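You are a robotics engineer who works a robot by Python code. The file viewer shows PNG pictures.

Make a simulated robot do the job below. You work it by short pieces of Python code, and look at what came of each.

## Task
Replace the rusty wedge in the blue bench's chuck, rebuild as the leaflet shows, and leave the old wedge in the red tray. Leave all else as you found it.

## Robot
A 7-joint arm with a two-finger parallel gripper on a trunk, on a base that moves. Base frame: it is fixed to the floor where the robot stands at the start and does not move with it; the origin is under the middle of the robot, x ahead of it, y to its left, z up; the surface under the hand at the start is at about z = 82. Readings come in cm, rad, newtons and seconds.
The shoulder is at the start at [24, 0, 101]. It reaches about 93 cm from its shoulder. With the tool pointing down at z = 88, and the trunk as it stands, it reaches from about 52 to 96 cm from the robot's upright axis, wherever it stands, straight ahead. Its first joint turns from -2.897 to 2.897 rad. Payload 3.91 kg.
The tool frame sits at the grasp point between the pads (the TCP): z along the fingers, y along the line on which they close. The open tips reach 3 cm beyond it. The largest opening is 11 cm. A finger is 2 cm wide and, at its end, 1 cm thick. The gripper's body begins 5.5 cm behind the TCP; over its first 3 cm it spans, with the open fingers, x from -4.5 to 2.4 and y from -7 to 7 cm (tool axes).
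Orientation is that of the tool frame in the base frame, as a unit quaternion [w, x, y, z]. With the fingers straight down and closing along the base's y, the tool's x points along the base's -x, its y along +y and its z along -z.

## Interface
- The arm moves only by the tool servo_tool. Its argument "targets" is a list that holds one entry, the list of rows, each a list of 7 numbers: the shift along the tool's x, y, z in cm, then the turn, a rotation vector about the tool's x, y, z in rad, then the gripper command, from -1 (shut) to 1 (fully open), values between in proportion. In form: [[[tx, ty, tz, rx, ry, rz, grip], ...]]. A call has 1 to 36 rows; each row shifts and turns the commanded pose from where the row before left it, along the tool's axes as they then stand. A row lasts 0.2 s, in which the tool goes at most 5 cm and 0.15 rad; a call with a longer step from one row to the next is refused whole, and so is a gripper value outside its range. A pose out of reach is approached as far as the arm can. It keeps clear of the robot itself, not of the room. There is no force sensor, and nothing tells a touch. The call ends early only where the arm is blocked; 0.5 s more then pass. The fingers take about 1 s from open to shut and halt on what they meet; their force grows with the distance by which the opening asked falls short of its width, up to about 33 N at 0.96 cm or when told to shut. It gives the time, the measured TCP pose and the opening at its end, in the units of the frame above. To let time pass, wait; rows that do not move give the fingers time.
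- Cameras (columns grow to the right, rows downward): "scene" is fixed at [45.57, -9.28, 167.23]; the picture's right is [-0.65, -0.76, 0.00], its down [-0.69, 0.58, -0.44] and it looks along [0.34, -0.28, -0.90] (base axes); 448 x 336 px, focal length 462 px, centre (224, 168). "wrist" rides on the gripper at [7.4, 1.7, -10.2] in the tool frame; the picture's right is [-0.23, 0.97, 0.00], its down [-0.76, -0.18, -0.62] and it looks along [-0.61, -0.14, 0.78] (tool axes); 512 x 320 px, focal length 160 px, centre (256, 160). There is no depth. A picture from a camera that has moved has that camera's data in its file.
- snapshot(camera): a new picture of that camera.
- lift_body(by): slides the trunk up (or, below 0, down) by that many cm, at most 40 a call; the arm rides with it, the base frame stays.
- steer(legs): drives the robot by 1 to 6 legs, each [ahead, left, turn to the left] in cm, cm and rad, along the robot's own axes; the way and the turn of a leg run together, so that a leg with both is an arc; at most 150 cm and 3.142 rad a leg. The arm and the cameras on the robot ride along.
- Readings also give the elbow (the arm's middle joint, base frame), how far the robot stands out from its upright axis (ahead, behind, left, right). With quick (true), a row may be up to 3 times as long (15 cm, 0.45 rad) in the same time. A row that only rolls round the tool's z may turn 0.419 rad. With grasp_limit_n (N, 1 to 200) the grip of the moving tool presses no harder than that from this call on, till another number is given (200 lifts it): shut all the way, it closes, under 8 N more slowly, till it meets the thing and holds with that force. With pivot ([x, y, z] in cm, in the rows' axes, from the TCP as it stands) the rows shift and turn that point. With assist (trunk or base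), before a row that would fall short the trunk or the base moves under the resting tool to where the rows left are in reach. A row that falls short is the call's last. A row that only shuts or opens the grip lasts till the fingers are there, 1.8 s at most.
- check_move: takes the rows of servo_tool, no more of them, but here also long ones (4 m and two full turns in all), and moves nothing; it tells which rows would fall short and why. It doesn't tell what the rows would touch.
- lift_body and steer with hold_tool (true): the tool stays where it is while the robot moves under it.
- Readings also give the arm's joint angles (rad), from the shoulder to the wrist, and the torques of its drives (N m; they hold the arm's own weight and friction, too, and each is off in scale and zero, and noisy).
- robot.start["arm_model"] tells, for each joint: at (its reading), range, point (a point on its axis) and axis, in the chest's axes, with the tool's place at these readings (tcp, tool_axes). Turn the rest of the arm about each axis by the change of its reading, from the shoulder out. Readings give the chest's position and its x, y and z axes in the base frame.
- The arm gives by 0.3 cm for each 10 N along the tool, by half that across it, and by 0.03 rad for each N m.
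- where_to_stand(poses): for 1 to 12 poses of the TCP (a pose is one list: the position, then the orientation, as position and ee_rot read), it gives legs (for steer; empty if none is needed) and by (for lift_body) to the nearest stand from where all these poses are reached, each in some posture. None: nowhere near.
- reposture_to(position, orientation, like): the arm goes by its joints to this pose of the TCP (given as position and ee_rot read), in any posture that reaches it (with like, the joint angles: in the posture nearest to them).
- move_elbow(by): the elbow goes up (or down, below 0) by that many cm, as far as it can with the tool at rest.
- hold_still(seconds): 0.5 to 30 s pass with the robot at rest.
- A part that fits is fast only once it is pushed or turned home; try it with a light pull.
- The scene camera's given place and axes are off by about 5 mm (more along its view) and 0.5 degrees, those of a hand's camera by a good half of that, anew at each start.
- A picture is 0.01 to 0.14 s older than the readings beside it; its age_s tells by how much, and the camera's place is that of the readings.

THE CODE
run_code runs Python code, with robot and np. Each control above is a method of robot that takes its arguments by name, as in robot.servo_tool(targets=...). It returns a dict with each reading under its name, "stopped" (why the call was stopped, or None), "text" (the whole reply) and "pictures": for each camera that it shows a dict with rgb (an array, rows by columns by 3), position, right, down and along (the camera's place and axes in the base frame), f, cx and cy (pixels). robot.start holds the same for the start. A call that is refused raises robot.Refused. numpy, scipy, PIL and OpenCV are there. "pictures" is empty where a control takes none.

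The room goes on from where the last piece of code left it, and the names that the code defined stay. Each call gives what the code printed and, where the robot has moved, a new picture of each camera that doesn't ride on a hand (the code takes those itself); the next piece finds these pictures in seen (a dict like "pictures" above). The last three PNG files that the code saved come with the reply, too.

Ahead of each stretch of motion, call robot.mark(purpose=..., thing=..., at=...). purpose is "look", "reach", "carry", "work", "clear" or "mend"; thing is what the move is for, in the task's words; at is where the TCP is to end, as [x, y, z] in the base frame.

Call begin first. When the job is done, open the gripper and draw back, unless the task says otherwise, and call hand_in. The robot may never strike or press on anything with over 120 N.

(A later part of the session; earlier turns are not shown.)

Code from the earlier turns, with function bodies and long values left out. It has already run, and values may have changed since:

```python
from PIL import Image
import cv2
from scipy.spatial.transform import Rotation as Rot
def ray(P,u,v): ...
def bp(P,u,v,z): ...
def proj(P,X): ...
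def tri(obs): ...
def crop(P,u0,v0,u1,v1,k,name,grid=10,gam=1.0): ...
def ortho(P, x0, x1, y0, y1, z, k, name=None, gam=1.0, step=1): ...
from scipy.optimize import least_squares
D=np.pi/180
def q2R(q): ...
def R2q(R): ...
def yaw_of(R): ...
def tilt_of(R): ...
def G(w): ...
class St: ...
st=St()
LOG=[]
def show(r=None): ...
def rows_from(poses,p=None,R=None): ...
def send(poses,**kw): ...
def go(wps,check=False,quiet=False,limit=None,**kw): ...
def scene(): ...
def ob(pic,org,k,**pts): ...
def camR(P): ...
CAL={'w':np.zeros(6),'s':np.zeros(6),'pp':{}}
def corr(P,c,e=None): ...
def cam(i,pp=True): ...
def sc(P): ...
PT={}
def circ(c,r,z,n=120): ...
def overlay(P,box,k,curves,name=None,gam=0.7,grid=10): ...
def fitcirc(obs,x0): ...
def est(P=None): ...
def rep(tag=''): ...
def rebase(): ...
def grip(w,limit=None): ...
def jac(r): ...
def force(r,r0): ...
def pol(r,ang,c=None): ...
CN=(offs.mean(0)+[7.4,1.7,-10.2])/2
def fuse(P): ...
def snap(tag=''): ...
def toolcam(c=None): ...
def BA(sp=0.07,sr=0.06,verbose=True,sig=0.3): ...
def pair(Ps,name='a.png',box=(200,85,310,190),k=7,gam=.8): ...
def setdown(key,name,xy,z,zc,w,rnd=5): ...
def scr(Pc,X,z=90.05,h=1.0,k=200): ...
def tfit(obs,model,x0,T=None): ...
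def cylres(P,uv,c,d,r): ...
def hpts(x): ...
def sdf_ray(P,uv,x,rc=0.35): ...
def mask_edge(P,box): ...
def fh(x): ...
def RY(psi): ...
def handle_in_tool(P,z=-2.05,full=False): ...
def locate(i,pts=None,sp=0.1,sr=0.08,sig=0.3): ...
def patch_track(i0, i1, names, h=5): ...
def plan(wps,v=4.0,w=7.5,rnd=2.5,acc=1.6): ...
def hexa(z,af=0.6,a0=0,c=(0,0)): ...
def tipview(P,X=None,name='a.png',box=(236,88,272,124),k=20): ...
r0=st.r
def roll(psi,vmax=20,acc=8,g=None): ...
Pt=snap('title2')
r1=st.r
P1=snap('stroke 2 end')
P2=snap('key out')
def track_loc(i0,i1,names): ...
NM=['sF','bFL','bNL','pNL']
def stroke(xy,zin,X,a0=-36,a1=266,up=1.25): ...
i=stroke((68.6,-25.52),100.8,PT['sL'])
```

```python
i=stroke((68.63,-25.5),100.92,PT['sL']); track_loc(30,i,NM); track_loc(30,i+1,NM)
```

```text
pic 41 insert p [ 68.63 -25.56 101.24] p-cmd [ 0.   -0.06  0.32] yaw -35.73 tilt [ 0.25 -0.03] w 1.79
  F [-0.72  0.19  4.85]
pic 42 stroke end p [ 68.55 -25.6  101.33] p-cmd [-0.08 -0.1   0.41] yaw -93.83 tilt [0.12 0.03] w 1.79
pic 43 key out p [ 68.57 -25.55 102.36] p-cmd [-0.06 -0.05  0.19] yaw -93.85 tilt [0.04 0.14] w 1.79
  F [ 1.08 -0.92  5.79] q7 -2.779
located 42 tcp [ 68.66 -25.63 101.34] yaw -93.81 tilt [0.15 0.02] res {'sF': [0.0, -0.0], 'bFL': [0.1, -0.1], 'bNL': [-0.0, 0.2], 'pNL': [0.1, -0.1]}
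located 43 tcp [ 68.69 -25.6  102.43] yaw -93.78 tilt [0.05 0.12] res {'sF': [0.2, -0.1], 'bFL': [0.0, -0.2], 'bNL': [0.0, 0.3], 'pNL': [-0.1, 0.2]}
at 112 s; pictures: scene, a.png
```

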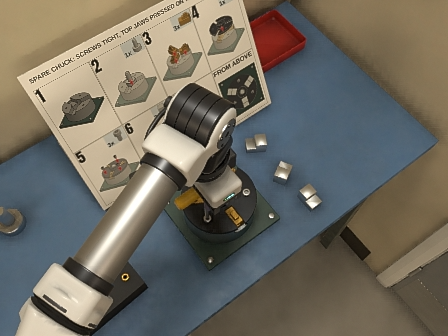

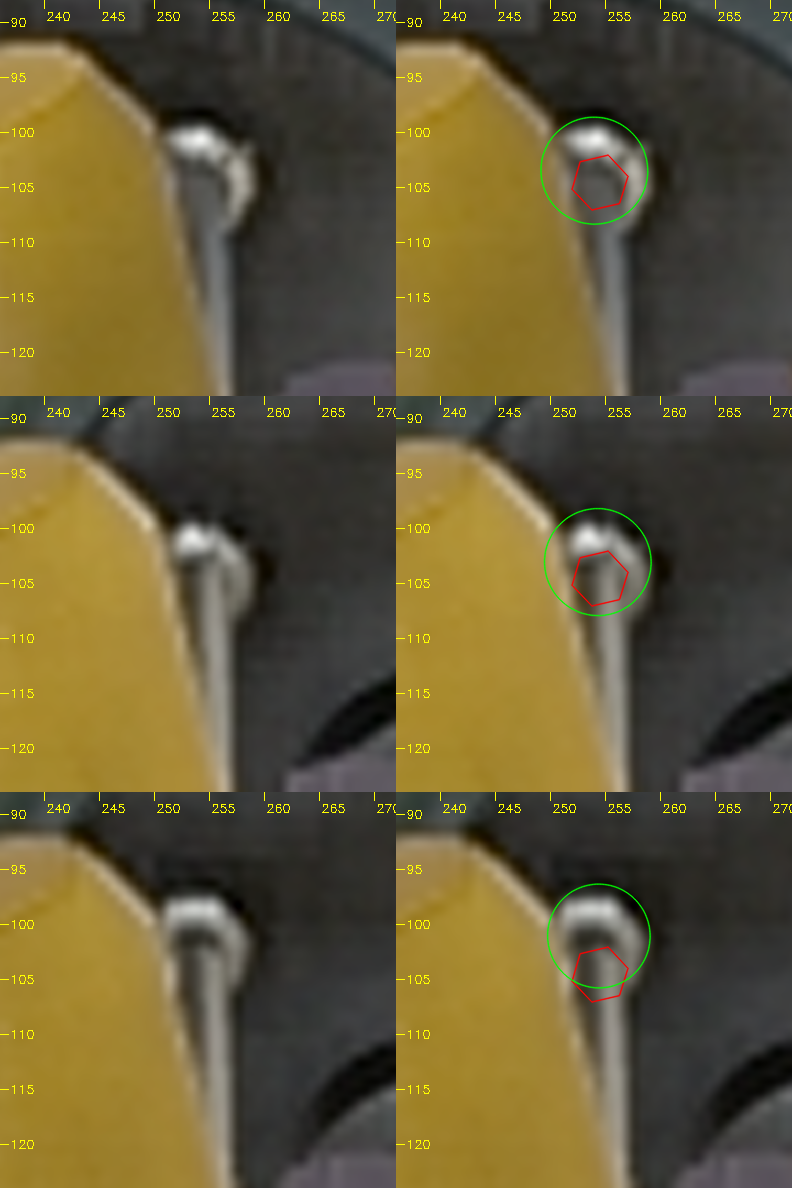

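```python
i=stroke((68.63,-25.5),101.02,PT['sL']); track_loc(30,i,NM); track_loc(30,i+1,NM)
```

```text
pic 44 insert p [ 68.56 -25.52 101.36] p-cmd [-0.07 -0.02  0.34] yaw -35.58 tilt [0.14 0.15] w 1.79
  F [-0.14  0.28  3.54]
pic 45 stroke end p [ 68.59 -25.54 101.41] p-cmd [-0.04 -0.04  0.39] yaw -93.80 tilt [ 0.07 -0.17] w 1.79
pic 46 key out p [ 68.54 -25.42 102.46] p-cmd [-0.09  0.08  0.19] yaw -94.03 tilt [ 0.04 -0.19] w 1.79
  F [-0.5   0.61  7.33] q7 -2.779
located 45 tcp [ 68.71 -25.57 101.42] yaw -93.80 tilt [ 0.11 -0.18] res {'sF': [0.0, 0.0], 'bFL': [0.1, -0.0], 'bNL': [-0.0, 0.2], 'pNL': [0.1, -0.2]}
located 46 tcp [ 68.6  -25.5  102.49] yaw -93.99 tilt [ 0.06 -0.21] res {'sF': [0.0, -0.0], 'bFL': [0.0, -0.2], 'bNL': [0.1, 0.3], 'pNL': [0.0, 0.1]}
at 122 s; pictures: scene, a.png
```

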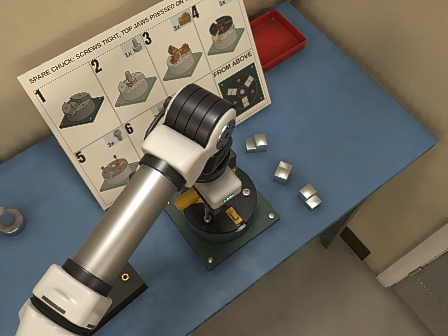

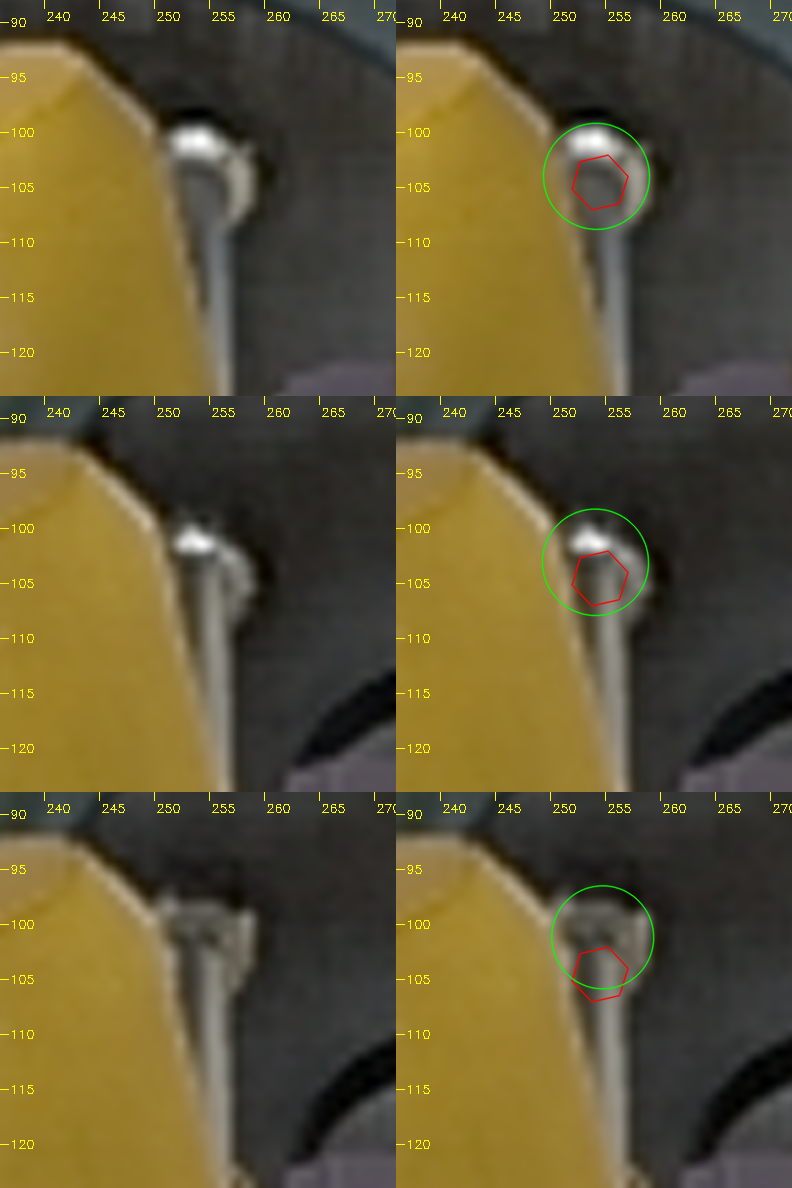

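```python
i=stroke((68.63,-25.5),101.12,PT['sL']); track_loc(30,i,NM); track_loc(30,i+1,NM)
Lo=PT['lBL'].copy(); ex=np.array([-np.sin(4*D),-np.cos(4*D),0]); ey=np.array([np.cos(4*D)*np.cos(26*D),-np.sin(4*D)*np.cos(26*D),np.sin(26*D)])
def leaf(Pc,a0,a1,b0,b1,k):
    A,B=np.meshgrid(a0+(np.arange(int((a1-a0)*k))+.5)/k,b1-(np.arange(int((b1-b0)*k))+.5)/k)
    uv=proj(Pc,Lo+A[...,None]*ex+B[...,None]*ey).astype(np.float32)-.5
    return cv2.remap(Pc['rgb'],uv[...,0],uv[...,1],cv2.INTER_CUBIC)
Image.fromarray(np.hstack([leaf(cam(j),6,12,10,16,70) for j in (10,29,30)])).save('t.png')
Image.fromarray(np.hstack([leaf(cam(29),1,12,15,27,60),leaf(cam(15),11,22,15,27,60)])).save('l.png')
```

```text
pic 47 insert p [ 68.69 -25.64 101.41] p-cmd [ 0.06 -0.14  0.29] yaw -35.85 tilt [0.07 0.07] w 1.79
  F [-0.12  0.92  4.09]
pic 48 stroke end p [ 68.65 -25.47 101.46] p-cmd [0.02 0.03 0.34] yaw -93.72 tilt [ 0.06 -0.35] w 1.79
pic 49 key out p [ 68.65 -25.54 102.66] p-cmd [ 0.02 -0.04  0.29] yaw -94.07 tilt [ 0.13 -0.19] w 1.79
  F [-0.22 -0.42  3.89] q7 -2.77
located 48 tcp [ 68.73 -25.48 101.43] yaw -93.68 tilt [ 0.08 -0.35] res {'sF': [-0.0, -0.0], 'bFL': [-0.0, -0.3], 'bNL': [0.0, 0.3], 'pNL': [0.2, -0.0]}
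located 49 tcp [ 68.73 -25.6  102.64] yaw -93.99 tilt [ 0.14 -0.22] res {'sF': [0.1, -0.3], 'bFL': [-0.0, -0.2], 'bNL': [0.0, 0.4], 'pNL': [0.1, 0.2]}
at 132 s; pictures: scene, a.png, t.png, l.png
```

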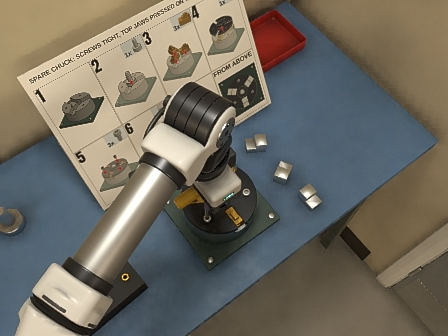

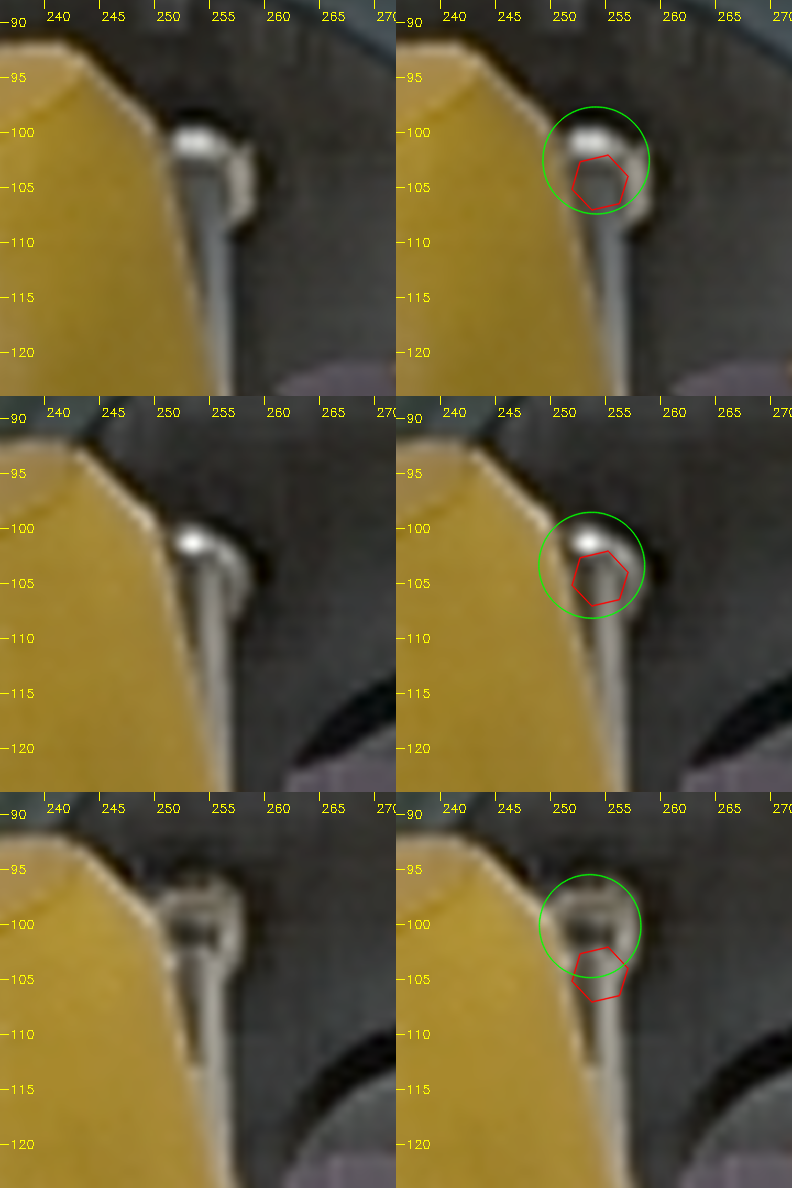

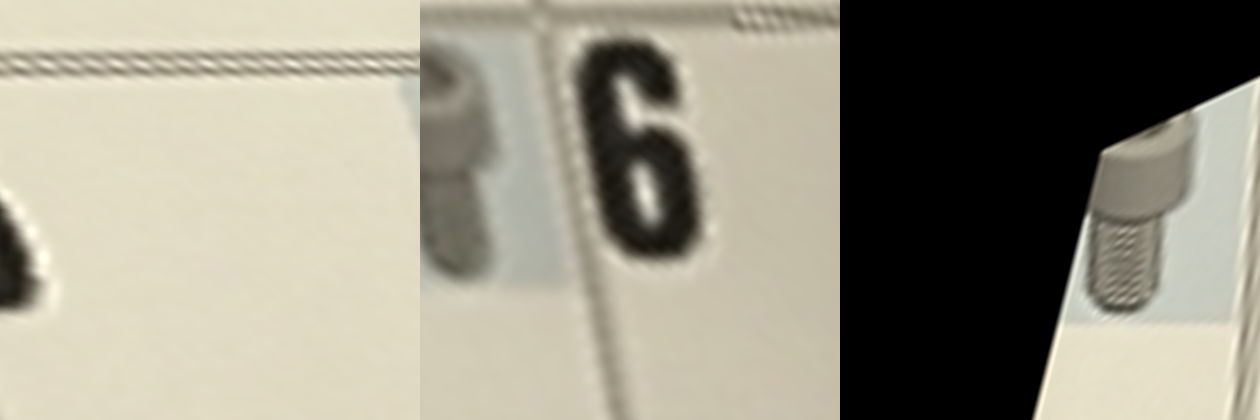

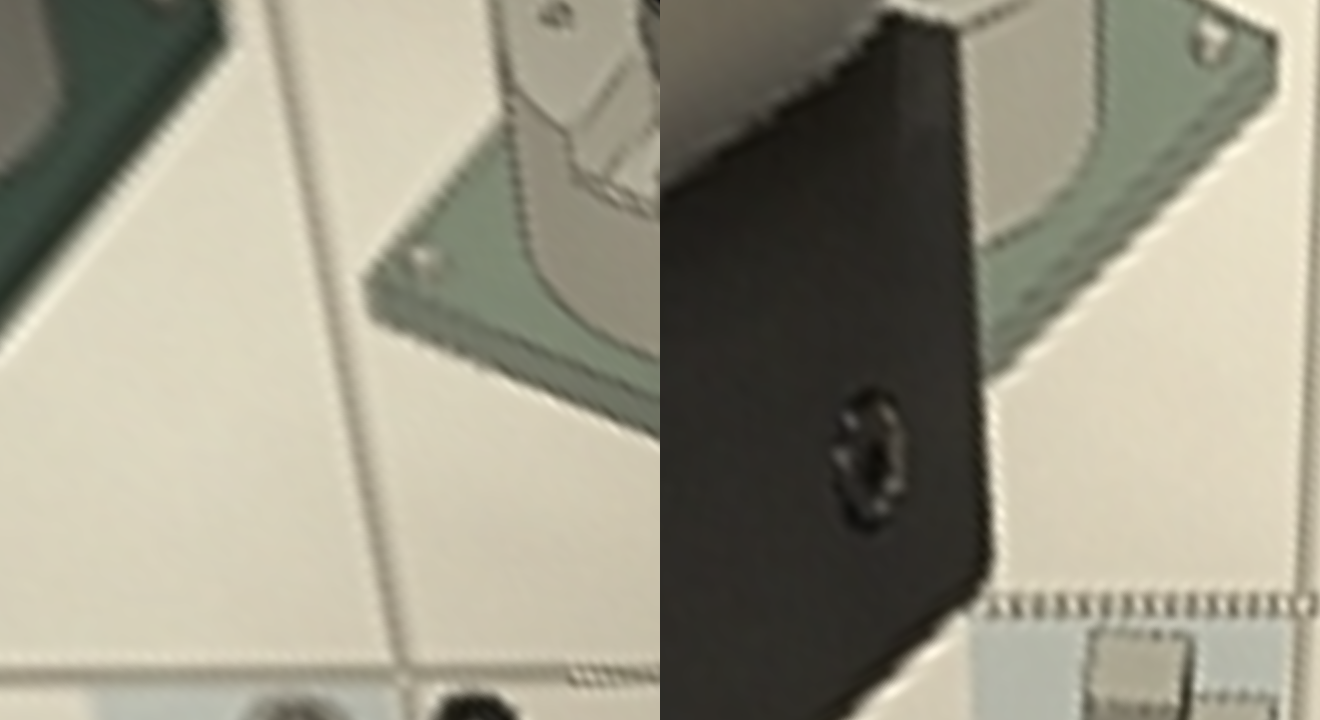

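```python
a=tri([(cam(10),220/3,545/3),(cam(29),308/3,513/3),(cam('S'),367/3,382/3)]); print(a)
b=tri([(cam(10),72/3,278/3),(cam(29),70/3,300/3),(cam(15),303/3,563/3),(cam('S'),506/3,296/3)]); print(b)
c=tri([(cam(30),1355/3,400/3),(cam(32),272/3,550/3),(cam('S'),636/3,216/3)]); print(c)
d=tri([(cam(32),207/3,264/3),(cam('S'),815/3,311/3)]); print(d, PT['lBL'])
e=tri([(cam(29),527/3,378/3),(cam(15),508/3,340/3)]); 
pts=np.array([a[0],b[0],c[0],d[0],PT['lBL']]); m=pts.mean(0); n=np.linalg.svd(pts-m)[2][2]; n*=np.sign(n[2]); print(n,np.degrees(np.arccos(n[2])),(pts-m)@n)
```

```text
(array([ 91.37, -24.24,  94.37]), [array([2.7, 0.3]), array([ 0.3, -0.5]), array([-0.4, -1.3])])
(array([ 90.59, -34.4 ,  94.52]), [array([0.5, 0.8]), array([-0.7, -0.7]), array([ 0.6, -0.2]), array([-0. , -0.3])])
(array([ 95.48, -44.95,  89.7 ]), [array([-22.2,  29.4]), array([21.3, -1.1]), array([-15. ,  -2.3])])
(array([ 82.36, -54.92,  82.45]), [array([-0.,  0.]), array([0., 0.])]) [ 85.21 -13.06  82.5 ]
[-0.77 -0.02  0.64] 50.17575276578006 [ 1.63  2.5  -4.15  1.46 -1.44]
at 132 s; pictures: none, as the robot has not moved
```

```python
pts=np.array([a[0],b[0],d[0],PT['lBL']]); m=pts.mean(0); n=np.linalg.svd(pts-m)[2][2]; n*=np.sign(n[2]); print(n,np.degrees(np.arccos(n[2])),(pts-m)@n)
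LN=n; Lo=PT['lBL']-n*((PT['lBL']-m)@n); ex=np.cross([0,0,1],n); ex/=np.linalg.norm(ex); ex*=-np.sign(ex[1]); ey=np.cross(n,ex); ey*=np.sign(ey[2]); print(ex,ey,Lo+29.7*ey,Lo+29.7*ey+42*ex)
C0=np.array([70.82,-30.05]); ZT=81.9
def world_depth(Pc,uv,cover=True):
    out=[]
    for u,v in uv:
        r=ray(Pc,u,v); o=Pc['position']; X=None
        if r[2]<0:
            Y=o+r*(89.3-o[2])/r[2]; rr=np.linalg.norm(Y[:2]-C0)
            if rr<7.2: out.append(Y if (rr>2.8 and cover) else None); continue
        t=((Lo-o)@LN)/(r@LN); Y=o+t*r; A,B=(Y-Lo)@ex,(Y-Lo)@ey
        if t>0 and -0.3<A<42.3 and -0.3<B<30: X=Y
        elif r[2]<0:
            Y=o+r*(83.1-o[2])/r[2]; q=Rot.from_euler('z',4*D).apply(Y-np.r_[C0,83.1])
            if np.abs(q[:2]).max()<9 and np.linalg.norm(q[:2])>8: X=Y
        out.append(X)
    return out
HM=np.ones((320,512),np.uint8)*255
cv2.fillPoly(HM,[np.array([(45,320),(95,245),(128,197),(195,183),(205,140),(212,88),(250,86),(266,95),(280,116),(295,165),(380,158),(418,200),(425,212),(512,305),(512,320)],np.int32)],0)
def rel_loc(i0,i1,cover=True,mask=None,verbose=True):
    A=cam(i0); B=corr(LOG[i1],CAL['w']); g=lambda P:cv2.cvtColor(P['rgb'],cv2.COLOR_RGB2GRAY)
    uv=cv2.goodFeaturesToTrack(g(A),300,0.01,4,mask=HM if mask is None else mask)[:,0,:]+.5
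    X=world_depth(A,uv,cover); k=[j for j,x in enumerate(X) if x is not None]; uv=uv[k]; X=np.array([X[j] for j in k])
    p1=(proj(B,X)-.5).astype(np.float32)[:,None]
    hp=lambda im:np.clip((lambda f:(f-cv2.GaussianBlur(f,(0,0),5))*90+128)(np.log(im.astype(np.float32)+12)),0,255).astype(np.uint8)
    q,stt,_=cv2.calcOpticalFlowPyrLK(hp(g(A)),hp(g(B)),(uv-.5).astype(np.float32)[:,None],p1,winSize=(11,11),maxLevel=1,flags=cv2.OPTFLOW_USE_INITIAL_FLOW)
    ok=stt[:,0]==1; q=q[ok,0]+.5; X=X[ok]
    s=least_squares(lambda e:np.r_[((proj(corr(LOG[i1],CAL['w'],e),X)-q)/0.15).ravel(),e/([.12]*3+[.1]*3)],np.zeros(6),loss='cauchy',f_scale=1.5)
    e=s.x; CAL['pp'][i1]=e; Rc=Rot.from_rotvec(e[3:]*D)*LOG[i1]['Rc']; p=LOG[i1]['position']+e[:3]-Rc.apply(CN); LOG[i1]['pv']=p; LOG[i1]['Rv']=Rc
    if verbose: print(i1,LOG[i1]['tag'],'n',len(X),'med',np.round(np.median(np.abs(s.fun[:-6]))*.15,2),'tcp',np.round(p,3).tolist(),'yaw %.2f'%yaw_of(Rc),'tilt',tilt_of(Rc),'tip',p+Rc.apply([0,0,11.2]))
    return p,Rc
for j in (30,36,39,42,45,48): rel_loc(30,j)
for j in (35,38,41,44,47): rel_loc(35,j)
```

```text
[-0.87  0.06  0.5 ] 60.16144535237639 [-0.07  0.07 -0.02  0.02]
[-0.07 -1.    0.  ] [ 0.5  -0.03  0.87] [ 99.97 -14.07 108.26] [ 97.1  -55.97 108.26]
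Traceback (most recent call last):
  File "code45", line 33, in <module>
    for j in (30,36,39,42,45,48): rel_loc(30,j)
                                  ~~~~~~~^^^^^^
  File "code45", line 27, in rel_loc
    q,stt,_=cv2.calcOpticalFlowPyrLK(hp(g(A)),hp(g(B)),(uv-.5).astype(np.float32)[:,None],p1,winSize=(11,11),maxLevel=1,flags=cv2.OPTFLOW_USE_INITIAL_FLOW)
            ~~~~~~~~~~~~~~~~~~~~~~~~^^^^^^^^^^^^^^^^^^^^^^^^^^^^^^^^^^^^^^^^^^^^^^^^^^^^^^^^^^^^^^^^^^^^^^^^^^^^^^^^^^^^^^^^^^^^^^^^^^^^^^^^^^^^^^^^^^^^^^^
cv2.error: OpenCV(4.12.0) :-1: error: (-5:Bad argument) in function 'calcOpticalFlowPyrLK'
> Overload resolution failed:
>  - Layout of the output array nextPts is incompatible with cv::Mat
>  - Expected Ptr<cv::UMat> for argument 'nextPts'
at 132 s; pictures: none, as the robot has not moved
```

```python
VV,UU=np.mgrid[0:320,0:512]+.5
def rays(Pc): return np.array(Pc['along'])+((UU-Pc['cx'])/Pc['f'])[...,None]*Pc['right']+((VV-Pc['cy'])/Pc['f'])[...,None]*Pc['down']
ZC=89.3; ZP=83.05
def model_map(Pc,cover=True):
    r=rays(Pc); o=np.array(Pc['position']); X=np.full((320,512,3),np.nan); lab=np.zeros((320,512),np.uint8)
    rz=np.minimum(r[...,2],-1e-3)
    def at(z): return o+r*((z-o[2])/rz)[...,None]
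    t=((Lo-o)@LN)/(r@LN+1e-12); Y=o+t[...,None]*r; A,B=(Y-Lo)@ex,(Y-Lo)@ey
    k=(t>0)&(A>0.3)&(A<41.7)&(B>0.2)&(B<29.4); X[k]=Y[k]; lab[k]=1
    Y=at(ZP); q=(Y[...,:2]-C0)@np.array([[np.cos(4.1*D),np.sin(4.1*D)],[-np.sin(4.1*D),np.cos(4.1*D)]]); k=np.abs(q).max(-1)<9.2; X[k]=Y[k]; lab[k]=2
    Y=at(86.25); k=(np.abs(Y[...,0]-70.5)<3.2)&(np.abs(Y[...,1]+2.65)<8.5); X[k]=Y[k]; lab[k]=4
    for z in np.linspace(ZP,ZC,8): k=np.linalg.norm(at(z)[...,:2]-C0,axis=-1)<7.0; X[k]=np.nan; lab[k]=0
    if cover:
        Y=at(ZC); rr=np.linalg.norm(Y[...,:2]-C0,axis=-1); k=(rr<7.3)&(rr>2.6); X[k]=Y[k]; lab[k]=3
    return X,lab
def hp(rgb):
    f=np.log(cv2.cvtColor(rgb,cv2.COLOR_RGB2GRAY).astype(np.float32)+15); return np.clip((f-cv2.GaussianBlur(f,(0,0),5))*90+128,0,255).astype(np.uint8)
def rel_loc(i0,i1,cover=True,mask=None,verbose=True,labs=(1,2,3,4)):
    A=cam(i0); XA,LA=model_map(A,cover); hm=HM if mask is None else mask; e=np.zeros(6); b=hp(LOG[i1]['rgb'])
    for it in range(2):
        B=corr(LOG[i1],CAL['w'],e); X,L=model_map(B,cover); uv=np.nan_to_num(proj(A,X),nan=-99).astype(np.float32)-.5
        wa=cv2.remap(hp(A['rgb']),uv[...,0],uv[...,1],cv2.INTER_CUBIC,borderValue=128)
        la=cv2.remap(np.where(hm>0,LA,0).astype(np.uint8),uv[...,0],uv[...,1],cv2.INTER_NEAREST)
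        ok=np.zeros((320,512),np.uint8)
        for l in labs: ok|=cv2.erode(((L==l)&(la==l)&(hm>0)).astype(np.uint8),np.ones((7,7),np.uint8))
        wa=np.where((L>0)&(la==L),wa,b)
        p0=cv2.goodFeaturesToTrack(wa,400,0.02,4,mask=ok)
        q,stt,_=cv2.calcOpticalFlowPyrLK(wa,b,p0,None,winSize=(9,9),maxLevel=1)
        k=stt[:,0]==1; q=q[k,0]+.5; pi=p0[k,0].astype(int); Xs=X[pi[:,1],pi[:,0]]
        s=least_squares(lambda e:np.r_[((proj(corr(LOG[i1],CAL['w'],e),Xs)-q)/0.2).ravel(),e/([.1]*3+[.08]*3)],e,loss='cauchy',f_scale=1.5); e=s.x
    if i1!=i0: CAL['pp'][i1]=e
    Rc=Rot.from_rotvec(e[3:]*D)*LOG[i1]['Rc']; p=LOG[i1]['position']+e[:3]-Rc.apply(CN); LOG[i1]['pv']=p; LOG[i1]['Rv']=Rc
    if verbose: print(i1,LOG[i1]['tag'],'n',np.bincount(L[pi[:,1],pi[:,0]]),'med',np.round(np.median(np.abs(s.fun[:-6]))*.2,2),'tcp',np.round(p,3).tolist(),'yaw %.2f'%yaw_of(Rc),'tilt',tilt_of(Rc),'tip',p+Rc.apply([0,0,11.2]))
    return p,Rc
for j in (30,36,39,42,45,48): rel_loc(30,j)
for j in (27,35,38,41,44,47): rel_loc(35,j)
```

```text
30 key turn 300 n [  0 134   6  19] med 0.01 tcp [68.63, -25.517, 101.1] yaw -93.95 tilt [ 0.14 -0.34] tip [ 68.66 -25.58  89.9 ]
36 stroke 2 end n [  0 138   6  18] med 0.04 tcp [68.664, -25.495, 101.186] yaw -94.18 tilt [-0.08 -0.54] tip [ 68.65 -25.6   89.99]
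39 stroke end n [  0 130   6  17] med 0.04 tcp [68.617, -25.557, 101.295] yaw -93.75 tilt [ 0.33 -0.19] tip [ 68.68 -25.59  90.1 ]
42 stroke end n [  0 123   6  18] med 0.03 tcp [68.658, -25.537, 101.389] yaw -93.72 tilt [ 0.12 -0.22] tip [ 68.68 -25.58  90.19]
45 stroke end n [  0 123   6  19] med 0.03 tcp [68.715, -25.539, 101.477] yaw -93.70 tilt [ 0.03 -0.26] tip [ 68.72 -25.59  90.28]
48 stroke end n [  0 117   6  21] med 0.04 tcp [68.725, -25.479, 101.464] yaw -93.48 tilt [ 0.05 -0.34] tip [ 68.74 -25.55  90.26]
27 key in sL n [ 0 28  7  1] med 0.04 tcp [68.537, -25.445, 101.262] yaw -33.80 tilt [ 0.48 -0.54] tip [ 68.63 -25.55  90.06]
35 insert n [ 0 35  8  2  1] med 0.01 tcp [68.635, -25.546, 100.978] yaw -35.85 tilt [ 0.2  -0.04] tip [ 68.67 -25.55  89.78]
38 insert n [ 0 37  7  2  1] med 0.02 tcp [68.641, -25.547, 101.083] yaw -35.82 tilt [0.22 0.04] tip [ 68.68 -25.54  89.88]
41 insert n [ 0 35  8  2] med 0.03 tcp [68.632, -25.514, 101.197] yaw -35.83 tilt [ 0.23 -0.04] tip [ 68.68 -25.52  90.  ]
44 insert n [ 0 33  5  2] med 0.03 tcp [68.616, -25.546, 101.319] yaw -35.67 tilt [0.23 0.14] tip [ 68.66 -25.52  90.12]
47 insert n [ 0 35  7  2  1] med 0.02 tcp [68.672, -25.566, 101.359] yaw -35.89 tilt [0.04 0.01] tip [ 68.68 -25.56  90.16]
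at 132 s; pictures: none, as the robot has not moved
```

```python
def go(wps,check=False,quiet=False,limit=None,quick=False,**kw):
    out=plan(wps,**kw); poses=[(o[:3],RY(o[3]),float(np.clip(o[4],-1,1))) for o in out]
    if check:
        c=robot.check_move(targets=[rows_from(poses[:36])]); print(len(poses),c['text']); return
    k={}
    if limit: k['grasp_limit_n']=limit
    if quick: k['quick']=True
    r=send(poses,**k); st.psi=out[-1][3]
    if not quiet: show()
    return r
wp=[(68.3,-30,103.2,110,-1),(68.0,-34.22,102.3,-50,-1)]
go(wp,check=True,w=18,rnd=10,acc=1.6)
robot.mark(purpose='carry',thing='hex key',at=[68.0,-34.22,101.6])
go(wp+[(68.0,-34.22,101.6,-50,-1,0.5)],w=18,rnd=[10,0.4],quick=True)
P=snap('key over sR'); r0=st.r; rel_loc(35,len(LOG)-1); tipview(P,PT['sR'])
```

```text
21 every row is in reach
t 136.3 pos [ 68.03 -34.33 101.76] d [ 0.03 -0.11  0.16] yaw -50.05 tilt [-0.05 -0.1 ] w 1.79 stop None
   q [-0.07  1.85  1.33  1.4   1.33  1.84  2.62] tau [-0.7  17.21 -8.17 -1.3   0.   -0.09 -0.04] elb [58.32, -0.92, 111.69] chest [13.93, 0.04, 101.03]
pic 50 key over sR p [ 68.07 -34.31 101.74] p-cmd [ 0.07 -0.09  0.14] yaw -50.10 tilt [ 0.08 -0.04] w 1.79
50 key over sR n [ 0 30  2  6] med 0.12 tcp [68.058, -34.224, 101.793] yaw -50.05 tilt [ 0.12 -0.17] tip [ 68.08 -34.26  90.59]
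at 136 s; pictures: scene, a.png
```

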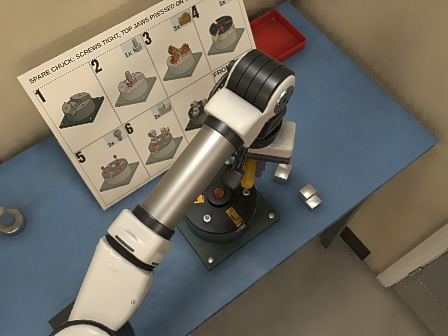

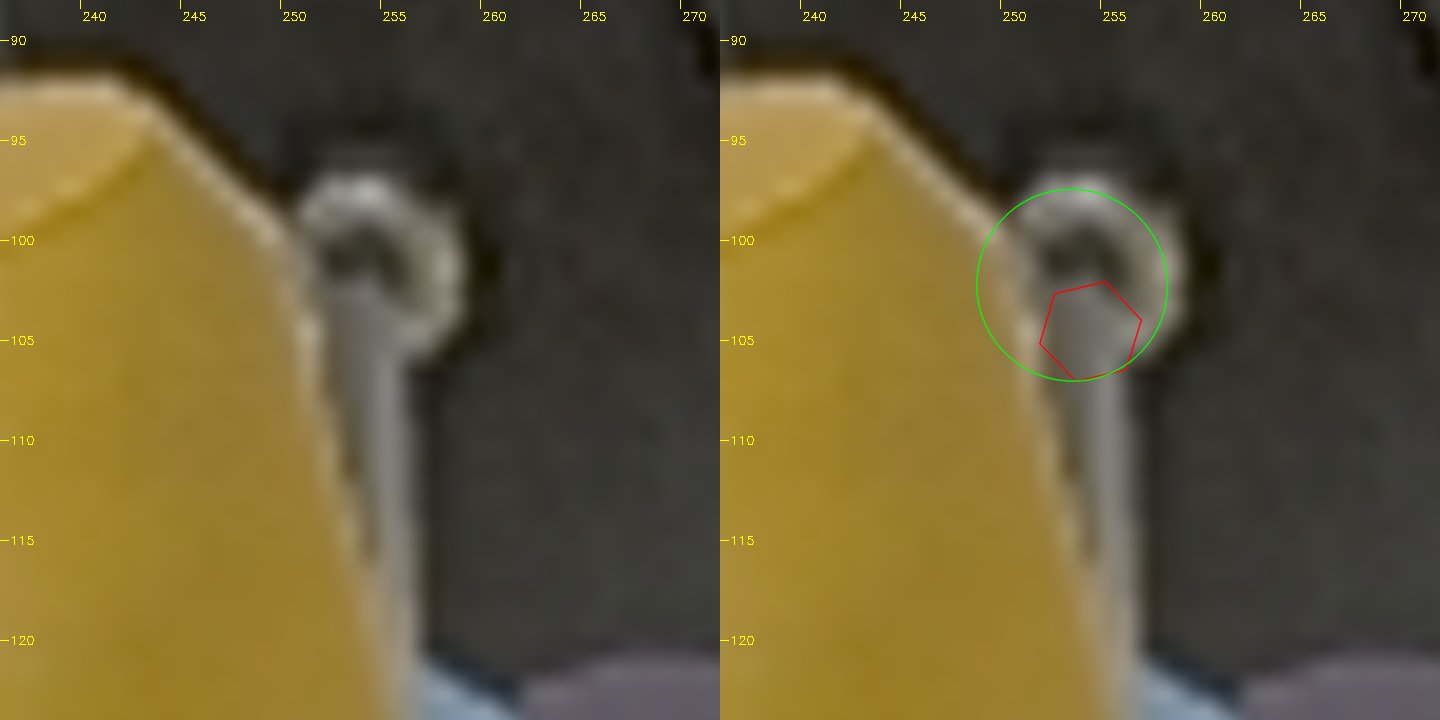

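```python
robot.mark(purpose='work',thing='right cover screw',at=[68.0,-34.22,100.9])
go([(68.0,-34.24,100.7,-50,-1)],v=0.4,acc=.5,quiet=True); print('F',force(st.r,r0)); P1=snap('touch sR')
roll(15,vmax=6,acc=3); print('F',force(st.r,r0)); P2=snap('turned sR'); rel_loc(35,len(LOG)-2); rel_loc(28,len(LOG)-1)
Image.fromarray(np.vstack([tipview(P,PT['sR'],None,k=14) for P in (P1,P2)])).save('a.png')
```

```text
F [-0.46  1.21  9.34]
pic 51 touch sR p [ 68.01 -34.09 101.19] p-cmd [0.01 0.15 0.49] yaw -49.95 tilt [0.01 0.03] w 1.79
F [0.16 0.3  0.66]
pic 52 turned sR p [ 68.   -34.27 100.94] p-cmd [ 0.   -0.03  0.24] yaw 15.38 tilt [0.07 0.11] w 1.79
51 touch sR n [ 0 32  2  7] med 0.13 tcp [68.038, -33.994, 101.208] yaw -50.15 tilt [ 0.19 -0.35] tip [ 68.08 -34.06  90.01]
52 turned sR n [0 0 5 4 7] med 0.1 tcp [68.092, -34.387, 101.071] yaw 15.29 tilt [0.07 0.16] tip [ 68.11 -34.36  89.87]
at 140 s; pictures: scene, a.png
```

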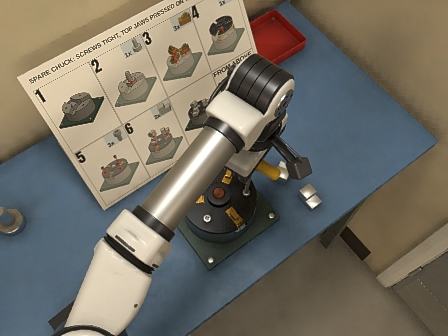

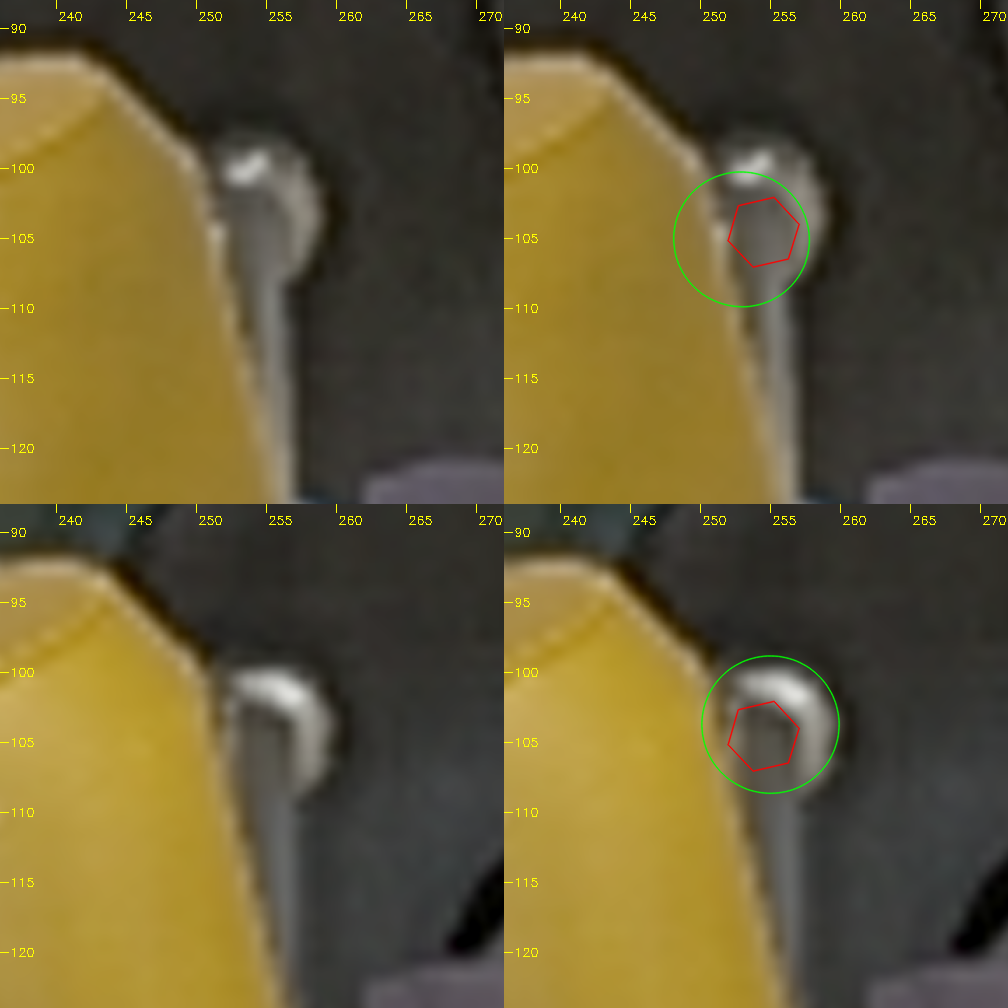

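```python
def unscrew(xy,X,z0,a1,n=5,k0=1,last=6,ref=None):
    ids=[]
    for k in range(k0,n+1):
        zin=z0+0.104*(k-1)
        if k>1:
            roll(a1-302); r1=st.r
            go([(*xy,zin,a1-302,-1)],v=0.5,acc=.5,quiet=True); F=force(st.r,r1); P0=snap('insert %d'%k); print('  F',F)
            if F[2]>10.5 or P0['p'][2]-zin>0.55:
                roll(a1-302+62,vmax=6,acc=3); F=force(st.r,r1); P0=snap('search'); print('  F after search',F)
                if F[2]>10.5: tipview(P0,X); return ids
        roll(a1+(last if k==n else 0)); P1=snap('stroke end %d'%k); r2=st.r; ids.append(len(LOG)-1)
        if st.r['stopped']: return ids
        if ref is None: ref=ids[0]
        rel_loc(ref,ids[-1])
        go([(*xy,zin+1.25,st.psi,-1)],v=0.6,acc=.5,quiet=True); P2=snap('key out'); print('  F',force(r2,st.r),'q7',st.r['joint angles'][6])
    Image.fromarray(np.vstack([tipview(P,X,None,k=11) for P in (P1,P2)])).save('a.png')
    return ids
idsR=unscrew((68.0,-34.24),PT['sR'],100.68,270)
```

```text
pic 53 stroke end 1 p [ 68.01 -34.14 100.98] p-cmd [0.01 0.1  0.28] yaw -89.96 tilt [ 0.26 -0.2 ] w 1.79
53 stroke end 1 n [  0 152   2  60] med 0.0 tcp [68.012, -34.137, 100.985] yaw -89.96 tilt [ 0.25 -0.2 ] tip [ 68.06 -34.18  89.78]
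pic 54 key out p [ 67.92 -34.18 102.19] p-cmd [-0.08  0.06  0.26] yaw -90.06 tilt [ 0.03 -0.3 ] w 1.79
  F [1.2  1.09 1.86] q7 -2.897
pic 55 insert 2 p [ 67.97 -34.23 101.03] p-cmd [-0.03  0.01  0.24] yaw -31.87 tilt [0.14 0.19] w 1.79
  F [ 1.07  0.96 -2.17]
pic 56 stroke end 2 p [ 67.84 -34.17 101.05] p-cmd [-0.16  0.07  0.26] yaw -89.97 tilt [ 0.46 -0.15] w 1.79
56 stroke end 2 n [  0 149   2  61] med 0.04 tcp [67.983, -34.087, 101.07] yaw -90.23 tilt [ 0.29 -0.29] tip [ 68.04 -34.14  89.87]
pic 57 key out p [ 68.07 -34.35 102.24] p-cmd [ 0.07 -0.11  0.2 ] yaw -90.12 tilt [0.17 0.12] w 1.79
  F [ 1.54 -0.07  4.52] q7 -2.883
pic 58 insert 3 p [ 67.93 -34.27 101.43] p-cmd [-0.07 -0.03  0.55] yaw -31.95 tilt [0.48 0.04] w 1.81
  F [1.   0.01 9.81]
pic 59 stroke end 3 p [ 68.01 -34.38 101.55] p-cmd [ 0.01 -0.14  0.66] yaw -90.11 tilt [0.23 0.05] w 1.81
59 stroke end 3 n [  0 150   2  57] med 0.04 tcp [68.047, -34.237, 101.515] yaw -90.12 tilt [ 0.12 -0.29] tip [ 68.07 -34.29  90.32]
pic 60 key out p [ 68.02 -34.2  102.36] p-cmd [0.02 0.04 0.23] yaw -90.08 tilt [-0.08  0.23] w 1.81
  F [ 1.41 -0.19  9.05] q7 -2.885
pic 61 insert 4 p [ 68.   -34.14 101.54] p-cmd [-0.    0.1   0.55] yaw -31.97 tilt [ 0.26 -0.09] w 1.81
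  F [1.07 0.79 9.22]
pic 62 search p [ 68.06 -34.33 101.59] p-cmd [ 0.06 -0.09  0.6 ] yaw 29.76 tilt [0.11 0.36] w 1.81
  F after search [-0.33  2.33  8.02]
pic 63 stroke end 4 p [ 67.95 -34.2  101.59] p-cmd [-0.05  0.04  0.6 ] yaw -90.21 tilt [ 0.42 -0.31] w 1.81
63 stroke end 4 n [  0 148   2  56] med 0.05 tcp [67.983, -34.101, 101.562] yaw -90.19 tilt [ 0.33 -0.62] tip [ 68.05 -34.22  90.36]
pic 64 key out p [ 67.95 -34.24 102.41] p-cmd [-0.05  0.    0.17] yaw -89.89 tilt [ 0.12 -0.04] w 1.81
  F [ 0.39 -1.66  8.49] q7 -2.897
pic 65 insert 5 p [ 67.89 -34.22 101.66] p-cmd [-0.11  0.02  0.57] yaw -32.00 tilt [ 0.69 -0.27] w 1.81
  F [ 1.98 -0.87  4.63]
pic 66 search p [ 68.04 -34.33 101.28] p-cmd [ 0.04 -0.09  0.18] yaw 30.13 tilt [ 0.01 -0.01] w 1.81
  F after search [ 0.41 -0.4  -0.41]
pic 67 stroke end 5 p [ 67.98 -34.28 101.39] p-cmd [-0.02 -0.04  0.29] yaw -83.87 tilt [0.01 0.04] w 1.79
67 stroke end 5 n [  0 116   0  52] med 0.06 tcp [68.043, -34.14, 101.411] yaw -83.77 tilt [-0.11 -0.14] tip [ 68.02 -34.17  90.21]
pic 68 key out p [ 68.04 -34.23 102.51] p-cmd [0.04 0.01 0.16] yaw -84.12 tilt [-0.14  0.01] w 1.79
  F [ 0.01 -0.27  0.34] q7 -2.979
at 188 s; pictures: scene, a.png
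```

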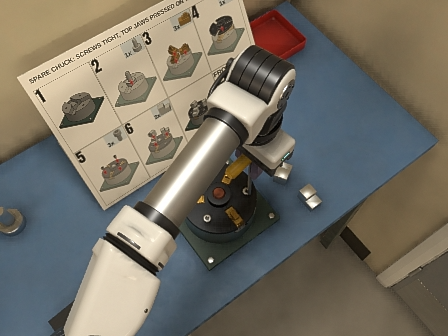

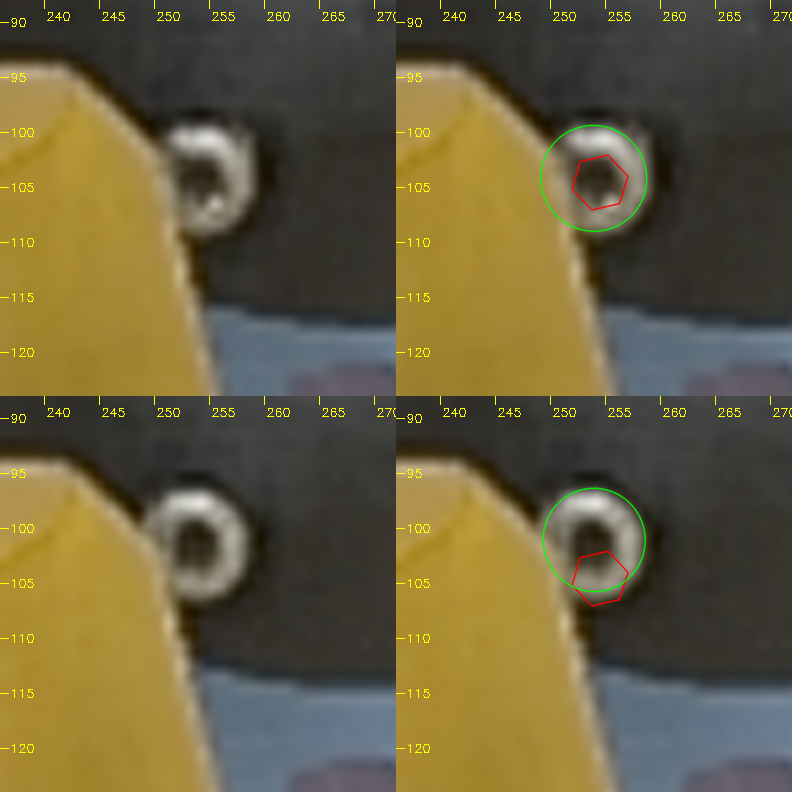

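```python
ims=[]
for j in range(53,69):
    o=crop(LOG[j],238,88,268,124,9,None,gam=.7,grid=0); cv2.putText(o,'%d %s'%(j,LOG[j]['tag']),(3,14),0,.5,(255,0,0),1); ims.append(o)
Image.fromarray(np.vstack([np.hstack(ims[i:i+4]) for i in range(0,16,4)])).save('a.png')
pair([LOG[54],LOG[68]],'b.png',box=(205,70,295,190),k=8)
S4=scene(); crop(S4,190,130,300,240,10,'c.png',gam=.7)
```

```text
at 188 s; pictures: a.png, b.png, c.png
```

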